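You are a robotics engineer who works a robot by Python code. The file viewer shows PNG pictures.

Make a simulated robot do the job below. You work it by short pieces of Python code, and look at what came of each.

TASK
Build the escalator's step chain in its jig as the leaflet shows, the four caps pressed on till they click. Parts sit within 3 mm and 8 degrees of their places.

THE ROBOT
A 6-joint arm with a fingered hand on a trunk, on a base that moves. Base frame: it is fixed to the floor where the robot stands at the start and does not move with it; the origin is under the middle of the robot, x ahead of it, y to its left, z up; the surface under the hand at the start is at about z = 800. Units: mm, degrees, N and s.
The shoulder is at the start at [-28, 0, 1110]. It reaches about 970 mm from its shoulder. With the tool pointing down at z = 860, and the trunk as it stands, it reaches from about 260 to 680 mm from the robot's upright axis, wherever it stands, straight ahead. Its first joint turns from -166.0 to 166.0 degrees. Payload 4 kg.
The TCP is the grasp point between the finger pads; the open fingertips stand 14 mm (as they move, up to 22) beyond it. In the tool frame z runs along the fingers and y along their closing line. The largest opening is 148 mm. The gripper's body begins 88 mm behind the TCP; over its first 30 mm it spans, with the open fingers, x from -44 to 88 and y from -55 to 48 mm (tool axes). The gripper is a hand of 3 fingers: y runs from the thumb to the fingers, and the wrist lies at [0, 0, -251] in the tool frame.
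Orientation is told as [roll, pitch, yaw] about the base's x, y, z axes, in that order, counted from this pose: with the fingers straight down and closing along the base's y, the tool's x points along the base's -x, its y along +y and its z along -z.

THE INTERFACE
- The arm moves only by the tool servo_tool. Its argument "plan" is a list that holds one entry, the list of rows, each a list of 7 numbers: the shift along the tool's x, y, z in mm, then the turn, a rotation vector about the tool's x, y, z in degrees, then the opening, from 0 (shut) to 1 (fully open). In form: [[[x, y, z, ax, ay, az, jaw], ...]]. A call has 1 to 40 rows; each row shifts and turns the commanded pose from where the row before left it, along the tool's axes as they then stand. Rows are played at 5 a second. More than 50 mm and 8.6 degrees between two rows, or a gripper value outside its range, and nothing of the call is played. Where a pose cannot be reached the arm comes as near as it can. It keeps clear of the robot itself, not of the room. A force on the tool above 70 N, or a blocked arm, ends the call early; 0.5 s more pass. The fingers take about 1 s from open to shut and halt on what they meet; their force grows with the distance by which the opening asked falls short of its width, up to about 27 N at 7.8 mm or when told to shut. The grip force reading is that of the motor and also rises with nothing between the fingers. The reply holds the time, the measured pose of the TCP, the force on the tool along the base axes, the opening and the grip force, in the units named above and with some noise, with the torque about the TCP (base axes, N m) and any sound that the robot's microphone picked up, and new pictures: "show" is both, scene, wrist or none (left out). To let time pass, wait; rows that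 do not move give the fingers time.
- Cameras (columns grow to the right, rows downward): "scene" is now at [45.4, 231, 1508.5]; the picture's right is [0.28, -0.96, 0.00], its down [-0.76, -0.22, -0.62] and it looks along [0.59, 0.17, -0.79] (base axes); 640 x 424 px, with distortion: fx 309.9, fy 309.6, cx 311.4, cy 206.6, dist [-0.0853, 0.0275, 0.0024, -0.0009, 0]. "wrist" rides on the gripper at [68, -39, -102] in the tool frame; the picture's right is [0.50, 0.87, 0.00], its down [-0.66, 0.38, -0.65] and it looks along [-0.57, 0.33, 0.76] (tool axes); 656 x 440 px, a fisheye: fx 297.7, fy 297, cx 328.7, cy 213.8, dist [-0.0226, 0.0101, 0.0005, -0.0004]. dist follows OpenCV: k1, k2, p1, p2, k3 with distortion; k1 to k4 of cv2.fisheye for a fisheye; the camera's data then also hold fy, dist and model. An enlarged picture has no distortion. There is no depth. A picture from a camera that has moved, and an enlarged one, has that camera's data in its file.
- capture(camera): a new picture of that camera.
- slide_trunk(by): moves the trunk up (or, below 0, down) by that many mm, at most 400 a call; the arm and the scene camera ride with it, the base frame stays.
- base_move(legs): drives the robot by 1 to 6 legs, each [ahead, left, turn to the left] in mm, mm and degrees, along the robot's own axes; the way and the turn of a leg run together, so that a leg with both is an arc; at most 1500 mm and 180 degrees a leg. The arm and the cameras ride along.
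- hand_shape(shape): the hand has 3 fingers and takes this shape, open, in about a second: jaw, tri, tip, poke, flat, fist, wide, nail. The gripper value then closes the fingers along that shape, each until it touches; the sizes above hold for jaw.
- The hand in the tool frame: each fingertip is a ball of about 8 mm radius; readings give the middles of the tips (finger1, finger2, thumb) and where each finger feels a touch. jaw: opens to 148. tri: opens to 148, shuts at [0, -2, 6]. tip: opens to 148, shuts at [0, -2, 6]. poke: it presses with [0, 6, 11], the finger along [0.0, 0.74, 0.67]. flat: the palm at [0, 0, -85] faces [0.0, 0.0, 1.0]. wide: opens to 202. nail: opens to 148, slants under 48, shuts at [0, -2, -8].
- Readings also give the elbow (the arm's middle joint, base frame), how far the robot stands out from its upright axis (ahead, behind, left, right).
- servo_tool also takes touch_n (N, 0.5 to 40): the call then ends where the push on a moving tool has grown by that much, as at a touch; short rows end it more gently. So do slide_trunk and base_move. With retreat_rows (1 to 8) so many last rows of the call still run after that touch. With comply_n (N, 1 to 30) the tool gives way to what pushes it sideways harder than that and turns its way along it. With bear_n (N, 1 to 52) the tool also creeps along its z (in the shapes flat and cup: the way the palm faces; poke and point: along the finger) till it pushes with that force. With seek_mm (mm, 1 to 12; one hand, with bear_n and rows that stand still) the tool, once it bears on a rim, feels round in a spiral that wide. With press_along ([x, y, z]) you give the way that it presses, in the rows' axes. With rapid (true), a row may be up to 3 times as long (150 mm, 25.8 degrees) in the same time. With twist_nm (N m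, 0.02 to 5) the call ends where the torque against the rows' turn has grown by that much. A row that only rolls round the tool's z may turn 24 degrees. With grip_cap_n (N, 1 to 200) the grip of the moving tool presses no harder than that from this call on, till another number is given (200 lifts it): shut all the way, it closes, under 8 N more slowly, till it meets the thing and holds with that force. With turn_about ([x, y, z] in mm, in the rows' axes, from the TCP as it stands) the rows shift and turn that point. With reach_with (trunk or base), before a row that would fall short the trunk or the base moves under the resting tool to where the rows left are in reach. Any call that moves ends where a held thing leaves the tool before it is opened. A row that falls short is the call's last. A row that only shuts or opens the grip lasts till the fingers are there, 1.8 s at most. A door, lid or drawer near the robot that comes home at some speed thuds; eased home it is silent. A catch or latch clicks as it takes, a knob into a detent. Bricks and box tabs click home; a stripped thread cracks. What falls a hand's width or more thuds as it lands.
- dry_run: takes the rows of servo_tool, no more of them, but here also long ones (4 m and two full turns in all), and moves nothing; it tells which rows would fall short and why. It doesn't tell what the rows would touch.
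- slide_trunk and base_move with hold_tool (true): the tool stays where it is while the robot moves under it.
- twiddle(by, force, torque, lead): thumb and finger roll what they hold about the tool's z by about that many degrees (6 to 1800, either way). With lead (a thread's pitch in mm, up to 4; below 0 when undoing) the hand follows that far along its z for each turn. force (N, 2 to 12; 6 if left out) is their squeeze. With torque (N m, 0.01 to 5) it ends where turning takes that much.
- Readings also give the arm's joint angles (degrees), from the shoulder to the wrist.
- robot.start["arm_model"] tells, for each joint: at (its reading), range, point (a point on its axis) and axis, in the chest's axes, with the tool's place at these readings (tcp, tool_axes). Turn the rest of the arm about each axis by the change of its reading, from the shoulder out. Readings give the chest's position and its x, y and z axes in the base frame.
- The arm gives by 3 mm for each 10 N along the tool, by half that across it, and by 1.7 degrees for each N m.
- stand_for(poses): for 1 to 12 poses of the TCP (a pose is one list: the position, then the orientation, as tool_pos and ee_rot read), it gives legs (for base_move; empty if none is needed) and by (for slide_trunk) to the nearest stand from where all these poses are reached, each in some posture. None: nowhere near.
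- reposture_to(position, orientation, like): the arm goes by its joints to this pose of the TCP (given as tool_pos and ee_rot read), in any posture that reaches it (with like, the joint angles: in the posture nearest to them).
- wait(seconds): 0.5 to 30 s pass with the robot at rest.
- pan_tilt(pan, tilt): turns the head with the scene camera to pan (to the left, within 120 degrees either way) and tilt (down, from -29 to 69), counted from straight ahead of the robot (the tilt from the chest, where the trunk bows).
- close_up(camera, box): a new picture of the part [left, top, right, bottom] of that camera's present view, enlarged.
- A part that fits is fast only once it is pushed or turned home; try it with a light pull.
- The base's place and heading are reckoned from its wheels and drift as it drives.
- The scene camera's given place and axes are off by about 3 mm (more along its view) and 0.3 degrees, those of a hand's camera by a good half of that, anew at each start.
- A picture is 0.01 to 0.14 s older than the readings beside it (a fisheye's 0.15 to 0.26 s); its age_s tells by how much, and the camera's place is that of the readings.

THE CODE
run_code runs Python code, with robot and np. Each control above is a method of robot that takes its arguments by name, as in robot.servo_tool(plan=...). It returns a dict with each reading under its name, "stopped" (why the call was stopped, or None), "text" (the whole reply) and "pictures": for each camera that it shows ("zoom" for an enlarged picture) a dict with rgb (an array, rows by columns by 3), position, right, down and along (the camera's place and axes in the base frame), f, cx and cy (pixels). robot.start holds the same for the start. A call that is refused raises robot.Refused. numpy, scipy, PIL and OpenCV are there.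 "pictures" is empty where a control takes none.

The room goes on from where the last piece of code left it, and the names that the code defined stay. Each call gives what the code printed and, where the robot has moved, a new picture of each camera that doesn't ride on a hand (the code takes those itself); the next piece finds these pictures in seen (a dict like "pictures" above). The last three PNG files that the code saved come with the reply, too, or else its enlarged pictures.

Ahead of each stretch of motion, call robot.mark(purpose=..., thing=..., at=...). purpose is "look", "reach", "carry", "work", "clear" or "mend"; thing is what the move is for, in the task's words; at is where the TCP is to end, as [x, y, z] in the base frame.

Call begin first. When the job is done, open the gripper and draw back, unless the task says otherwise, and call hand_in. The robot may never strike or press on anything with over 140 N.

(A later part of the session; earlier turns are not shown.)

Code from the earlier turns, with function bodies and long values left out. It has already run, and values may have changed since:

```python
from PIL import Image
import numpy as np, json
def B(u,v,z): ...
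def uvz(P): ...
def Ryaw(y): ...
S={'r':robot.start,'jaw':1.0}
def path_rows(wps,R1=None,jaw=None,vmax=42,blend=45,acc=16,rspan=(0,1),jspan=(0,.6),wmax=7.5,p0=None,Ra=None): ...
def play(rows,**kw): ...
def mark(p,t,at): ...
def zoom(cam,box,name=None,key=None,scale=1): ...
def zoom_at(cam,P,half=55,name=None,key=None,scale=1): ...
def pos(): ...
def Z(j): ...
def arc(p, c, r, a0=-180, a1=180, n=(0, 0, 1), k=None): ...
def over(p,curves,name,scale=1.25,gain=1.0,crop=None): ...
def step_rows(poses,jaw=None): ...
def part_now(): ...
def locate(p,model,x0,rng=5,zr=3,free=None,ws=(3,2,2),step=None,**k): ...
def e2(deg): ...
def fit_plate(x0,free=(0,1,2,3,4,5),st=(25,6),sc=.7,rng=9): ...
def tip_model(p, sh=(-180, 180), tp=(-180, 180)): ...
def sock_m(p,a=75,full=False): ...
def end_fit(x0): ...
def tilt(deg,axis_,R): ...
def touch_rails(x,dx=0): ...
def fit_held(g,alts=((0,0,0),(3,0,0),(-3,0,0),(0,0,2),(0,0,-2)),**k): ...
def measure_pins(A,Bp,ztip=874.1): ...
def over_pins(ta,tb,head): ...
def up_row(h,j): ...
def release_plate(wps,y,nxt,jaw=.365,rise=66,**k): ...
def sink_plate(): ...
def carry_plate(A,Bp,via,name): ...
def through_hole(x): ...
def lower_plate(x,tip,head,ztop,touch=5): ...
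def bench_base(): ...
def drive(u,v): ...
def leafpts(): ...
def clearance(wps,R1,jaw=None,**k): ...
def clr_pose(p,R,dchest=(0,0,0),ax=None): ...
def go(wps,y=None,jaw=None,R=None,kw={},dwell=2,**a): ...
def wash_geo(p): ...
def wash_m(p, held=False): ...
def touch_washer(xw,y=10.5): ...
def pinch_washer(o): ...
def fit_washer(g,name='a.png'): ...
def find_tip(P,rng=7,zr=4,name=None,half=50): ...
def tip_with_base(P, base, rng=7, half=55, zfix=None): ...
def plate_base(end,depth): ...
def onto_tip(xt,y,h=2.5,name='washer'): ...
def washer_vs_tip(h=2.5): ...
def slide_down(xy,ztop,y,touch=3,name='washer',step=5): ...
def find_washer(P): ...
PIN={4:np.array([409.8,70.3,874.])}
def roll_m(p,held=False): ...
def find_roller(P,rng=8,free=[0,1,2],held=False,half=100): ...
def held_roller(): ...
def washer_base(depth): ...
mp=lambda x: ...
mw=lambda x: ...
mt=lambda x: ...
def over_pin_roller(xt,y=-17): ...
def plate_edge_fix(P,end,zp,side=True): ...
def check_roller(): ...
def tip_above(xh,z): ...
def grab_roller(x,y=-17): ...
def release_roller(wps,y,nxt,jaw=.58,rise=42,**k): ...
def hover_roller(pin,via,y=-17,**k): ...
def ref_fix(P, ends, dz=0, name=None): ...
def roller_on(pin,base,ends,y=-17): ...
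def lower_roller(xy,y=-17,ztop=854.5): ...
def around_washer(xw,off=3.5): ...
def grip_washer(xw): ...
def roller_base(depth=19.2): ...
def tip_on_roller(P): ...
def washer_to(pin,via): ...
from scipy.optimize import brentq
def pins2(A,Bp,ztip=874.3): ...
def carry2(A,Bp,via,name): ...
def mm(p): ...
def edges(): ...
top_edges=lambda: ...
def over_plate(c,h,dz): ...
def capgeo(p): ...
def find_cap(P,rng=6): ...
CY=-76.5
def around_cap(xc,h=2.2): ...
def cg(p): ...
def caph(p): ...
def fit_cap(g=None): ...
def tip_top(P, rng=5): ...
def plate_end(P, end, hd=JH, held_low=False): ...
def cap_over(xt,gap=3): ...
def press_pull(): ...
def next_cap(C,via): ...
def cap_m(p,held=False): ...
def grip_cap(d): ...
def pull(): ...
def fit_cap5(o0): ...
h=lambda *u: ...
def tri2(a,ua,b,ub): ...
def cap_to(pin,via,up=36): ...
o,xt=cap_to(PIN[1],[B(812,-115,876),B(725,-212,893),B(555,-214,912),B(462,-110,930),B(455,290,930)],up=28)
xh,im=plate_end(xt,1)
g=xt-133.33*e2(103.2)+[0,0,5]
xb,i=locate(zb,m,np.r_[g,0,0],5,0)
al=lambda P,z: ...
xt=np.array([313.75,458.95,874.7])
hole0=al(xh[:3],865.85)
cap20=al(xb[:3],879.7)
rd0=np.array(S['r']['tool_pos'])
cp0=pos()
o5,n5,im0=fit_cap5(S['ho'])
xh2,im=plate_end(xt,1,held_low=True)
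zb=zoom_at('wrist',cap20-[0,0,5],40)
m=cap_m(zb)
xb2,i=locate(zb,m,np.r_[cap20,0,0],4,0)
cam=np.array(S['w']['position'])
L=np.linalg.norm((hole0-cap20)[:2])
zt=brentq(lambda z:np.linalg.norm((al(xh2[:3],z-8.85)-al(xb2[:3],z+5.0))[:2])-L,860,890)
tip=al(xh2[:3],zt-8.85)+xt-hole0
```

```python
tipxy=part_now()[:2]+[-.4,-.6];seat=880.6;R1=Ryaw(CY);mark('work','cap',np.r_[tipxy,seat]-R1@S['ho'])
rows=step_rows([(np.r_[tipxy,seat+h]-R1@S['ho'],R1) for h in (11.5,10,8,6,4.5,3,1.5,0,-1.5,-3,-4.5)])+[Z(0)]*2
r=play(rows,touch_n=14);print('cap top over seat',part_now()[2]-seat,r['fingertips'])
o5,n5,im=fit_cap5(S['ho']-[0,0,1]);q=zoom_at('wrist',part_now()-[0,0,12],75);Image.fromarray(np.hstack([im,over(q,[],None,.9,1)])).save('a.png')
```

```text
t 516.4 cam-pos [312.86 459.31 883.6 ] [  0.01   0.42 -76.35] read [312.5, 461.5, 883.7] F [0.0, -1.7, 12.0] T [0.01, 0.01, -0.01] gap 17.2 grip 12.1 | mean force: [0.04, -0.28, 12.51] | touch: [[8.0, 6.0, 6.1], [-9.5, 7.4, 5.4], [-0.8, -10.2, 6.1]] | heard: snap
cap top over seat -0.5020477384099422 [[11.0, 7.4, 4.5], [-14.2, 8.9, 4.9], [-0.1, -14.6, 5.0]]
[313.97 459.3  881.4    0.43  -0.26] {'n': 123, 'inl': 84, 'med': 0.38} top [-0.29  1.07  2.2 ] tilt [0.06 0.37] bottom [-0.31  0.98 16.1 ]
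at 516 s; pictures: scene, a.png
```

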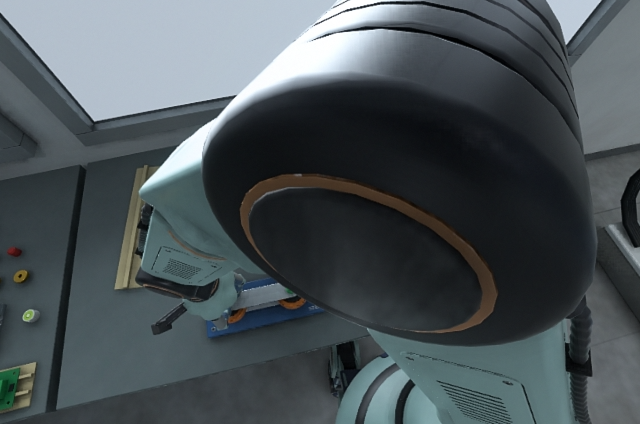

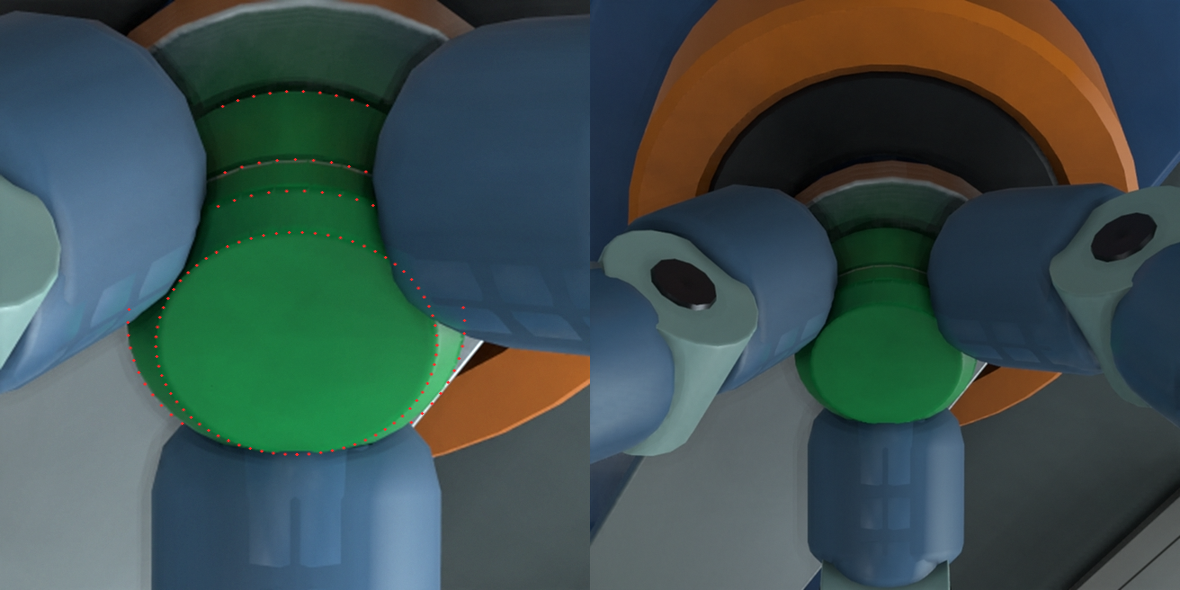

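```python
mark('work','cap',pos()+[0,0,3])
r=play([up_row(2.2,0),up_row(2.0,0),up_row(1.3,0)]);f0=r['force'][2]
if f0>-2.5:
    r=play([up_row(1.0,0) for k in range(4)]+[Z(0),Z(0)],touch_n=max(f0,0)+3.5)
print(f0,r['force']);q=zoom_at('wrist',part_now()-[0,0,5],42,'a.png')
```

```text
t 517.3 cam-pos [313.29 457.21 883.18] [  0.03   0.28 -76.32] read [312.0, 461.3, 884.3] F [0.2, 0.3, 0.5] T [0.02, 0.02, -0.01] gap 17.7 grip 12.0 | touch: [[9.8, 6.4, 6.6], [-9.7, 5.1, 4.9], [0.1, -9.9, 6.4]]
t 518.7 cam-pos [313.48 457.19 883.39] [  0.02   0.27 -76.31] read [312.2, 461.3, 884.6] F [-0.2, -0.1, -0.1] T [0.01, 0.04, 0.05] gap 18.1 grip 12.1 | touch: [[8.5, 5.9, 6.2], [-10.8, 6.7, 5.2], [-0.5, -10.5, 6.8]] | stopped in row 4: the force on the tool changed by as much as was asked; the commanded pose now lies on the row's line, as far along as the tool got
0.5 [-0.2, -0.1, -0.1]
at 519 s; pictures: scene, a.png
```

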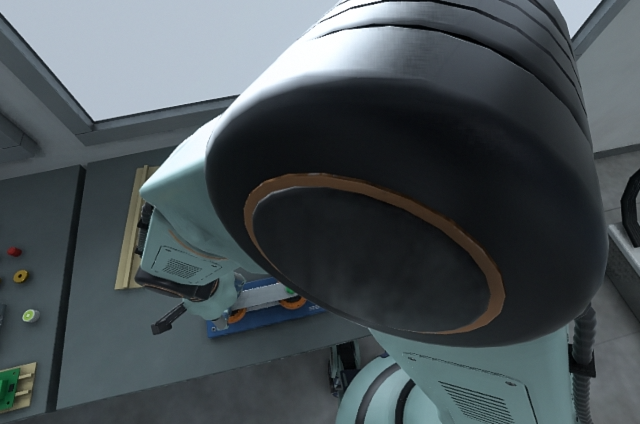

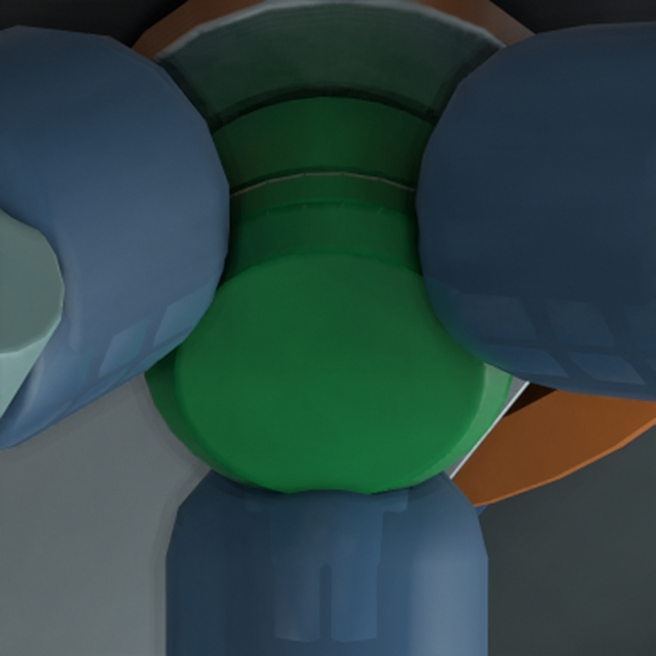

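```python
p0=pos();S['jaw']=.22;P=B(470,-190,975);wps=[p0+[0,0,50],B(462,260,960),P];kw=dict(blend=45,vmax=42,acc=11,jspan=(.1,.5))
o=clearance(wps,Ryaw(CY),.5,**kw);assert o[:,:4].min()>15 and o[:,4].max()<145
mark('clear','cap',P);r=play([Z(.22)]+path_rows(wps,Ryaw(CY),.5,**kw)+[Z(.5)]*2)
q=zoom('scene',[195,215,445,381],'a.png',None,2)
ims=[]
for k,v in ((1,375),(2,243),(3,110),(4,-22)):
    q=zoom_at('scene',B(417,v,860),24);ims.append(np.clip((q['rgb']/255.)**.75*255*1.1,0,255).astype('uint8'))
Image.fromarray(np.vstack([np.hstack(ims[:2]),np.hstack(ims[2:])])).save('b.png')
zoom('scene',[205,100,430,262],'c.png',None,2);
```

```text
rows 19 min forearm, wrist, fingers, camera [204.65 118.37  90.95 190.55] elbow 122.0 138.0
t 523.8 cam-pos [502.35 -75.9  978.7 ] [ -0.16  -0.17 -76.69] read [499.1, -74.2, 978.1] F [0.0, -0.4, -0.2] T [0.02, 0.0, -0.02] gap 73.0 grip 0.0 | mean force: [-0.11, -0.58, -0.04]
at 524 s; pictures: scene, a.png, b.png, c.png
```

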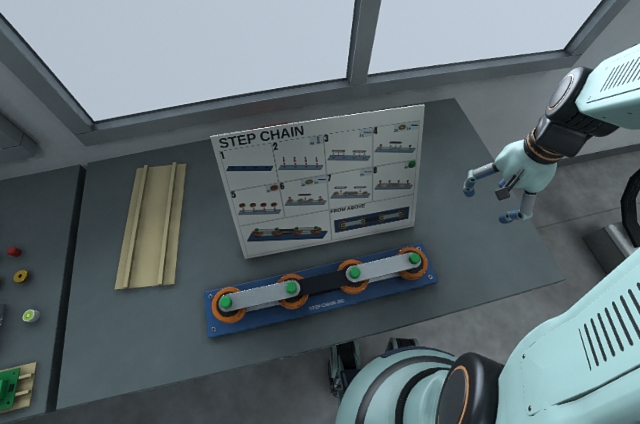

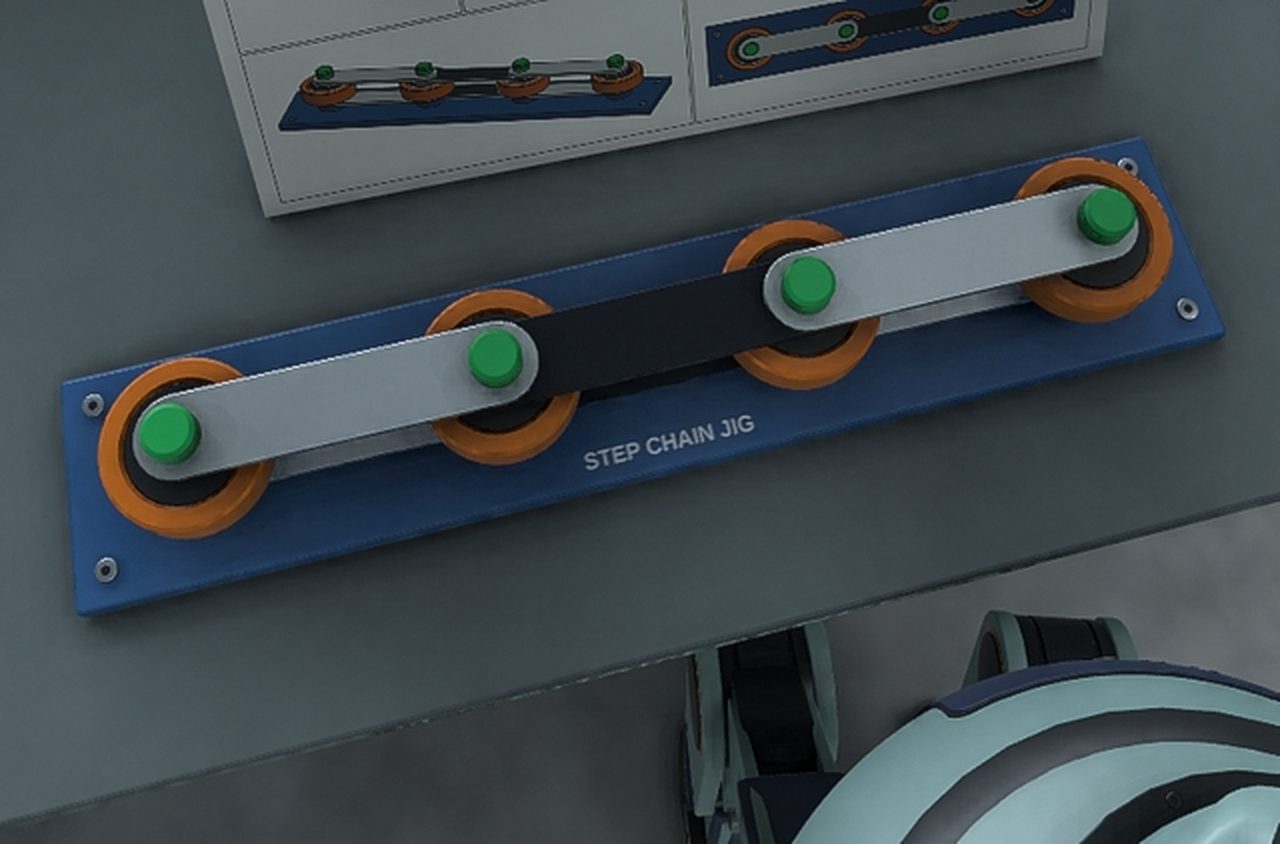

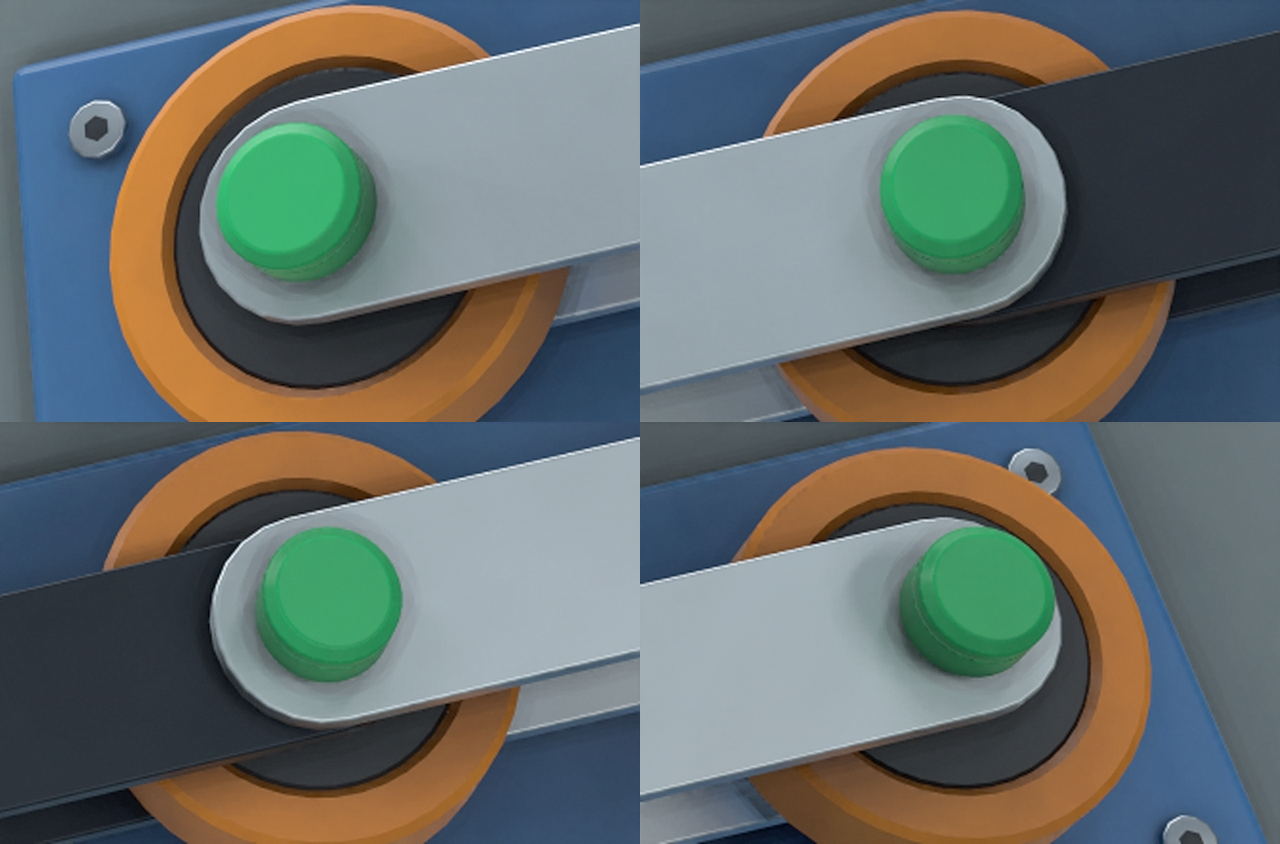

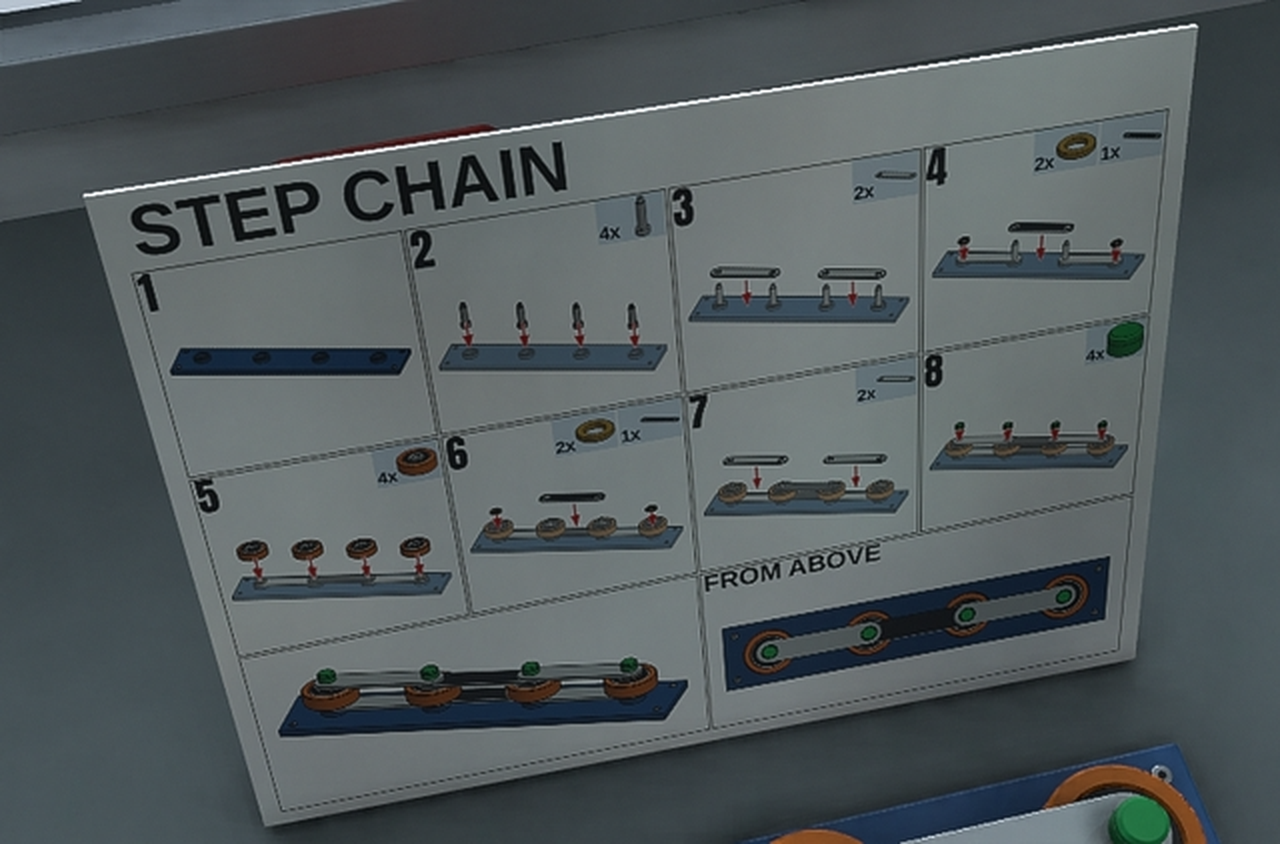

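```python
T=[];ims=[]
for k,v in ((1,375),(2,243),(3,110),(4,-22)):
    g=B(418,v,879);q=zoom_at('scene',g,16);m=lambda x:[arc(q,np.array(x[:3]),8.95),arc(q,np.array(x[:3])-[0,0,1.72],10.88),arc(q,np.array(x[:3])-[0,0,13.5],10.88,-60,60)]
    x,i=locate(q,m,g,7,0);T.append(np.array(x[:3]));ims.append(over(q,m(x),None,.6,1.3));print(k,uvz(x[:3]),i)
T=np.array(T);d=T[0]-T[3];d/=np.linalg.norm(d);print('spacing',np.linalg.norm(np.diff(T,axis=0),axis=1),'off the line',np.cross(T-T[3],d)[:,2])
Image.fromarray(np.hstack(ims)).save('a.png')
```

```text
1 [416.61 375.28 879.  ] {'n': 168, 'inl': 117, 'med': 0.45}
2 [416.93 243.   879.  ] {'n': 168, 'inl': 120, 'med': 0.44}
3 [417.77 109.95 879.  ] {'n': 168, 'inl': 120, 'med': 0.58}
4 [418.14 -22.91 879.  ] {'n': 168, 'inl': 111, 'med': 0.54}
spacing [132.28 133.06 132.86] off the line [ 0.   -0.18  0.15  0.  ]
at 524 s; pictures: a.png
```

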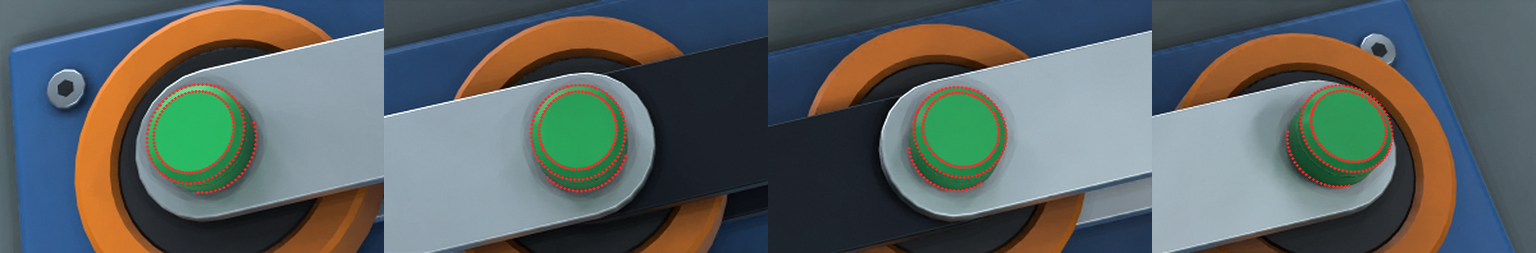

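Request:
hand_in()

```text
Handed in.
```

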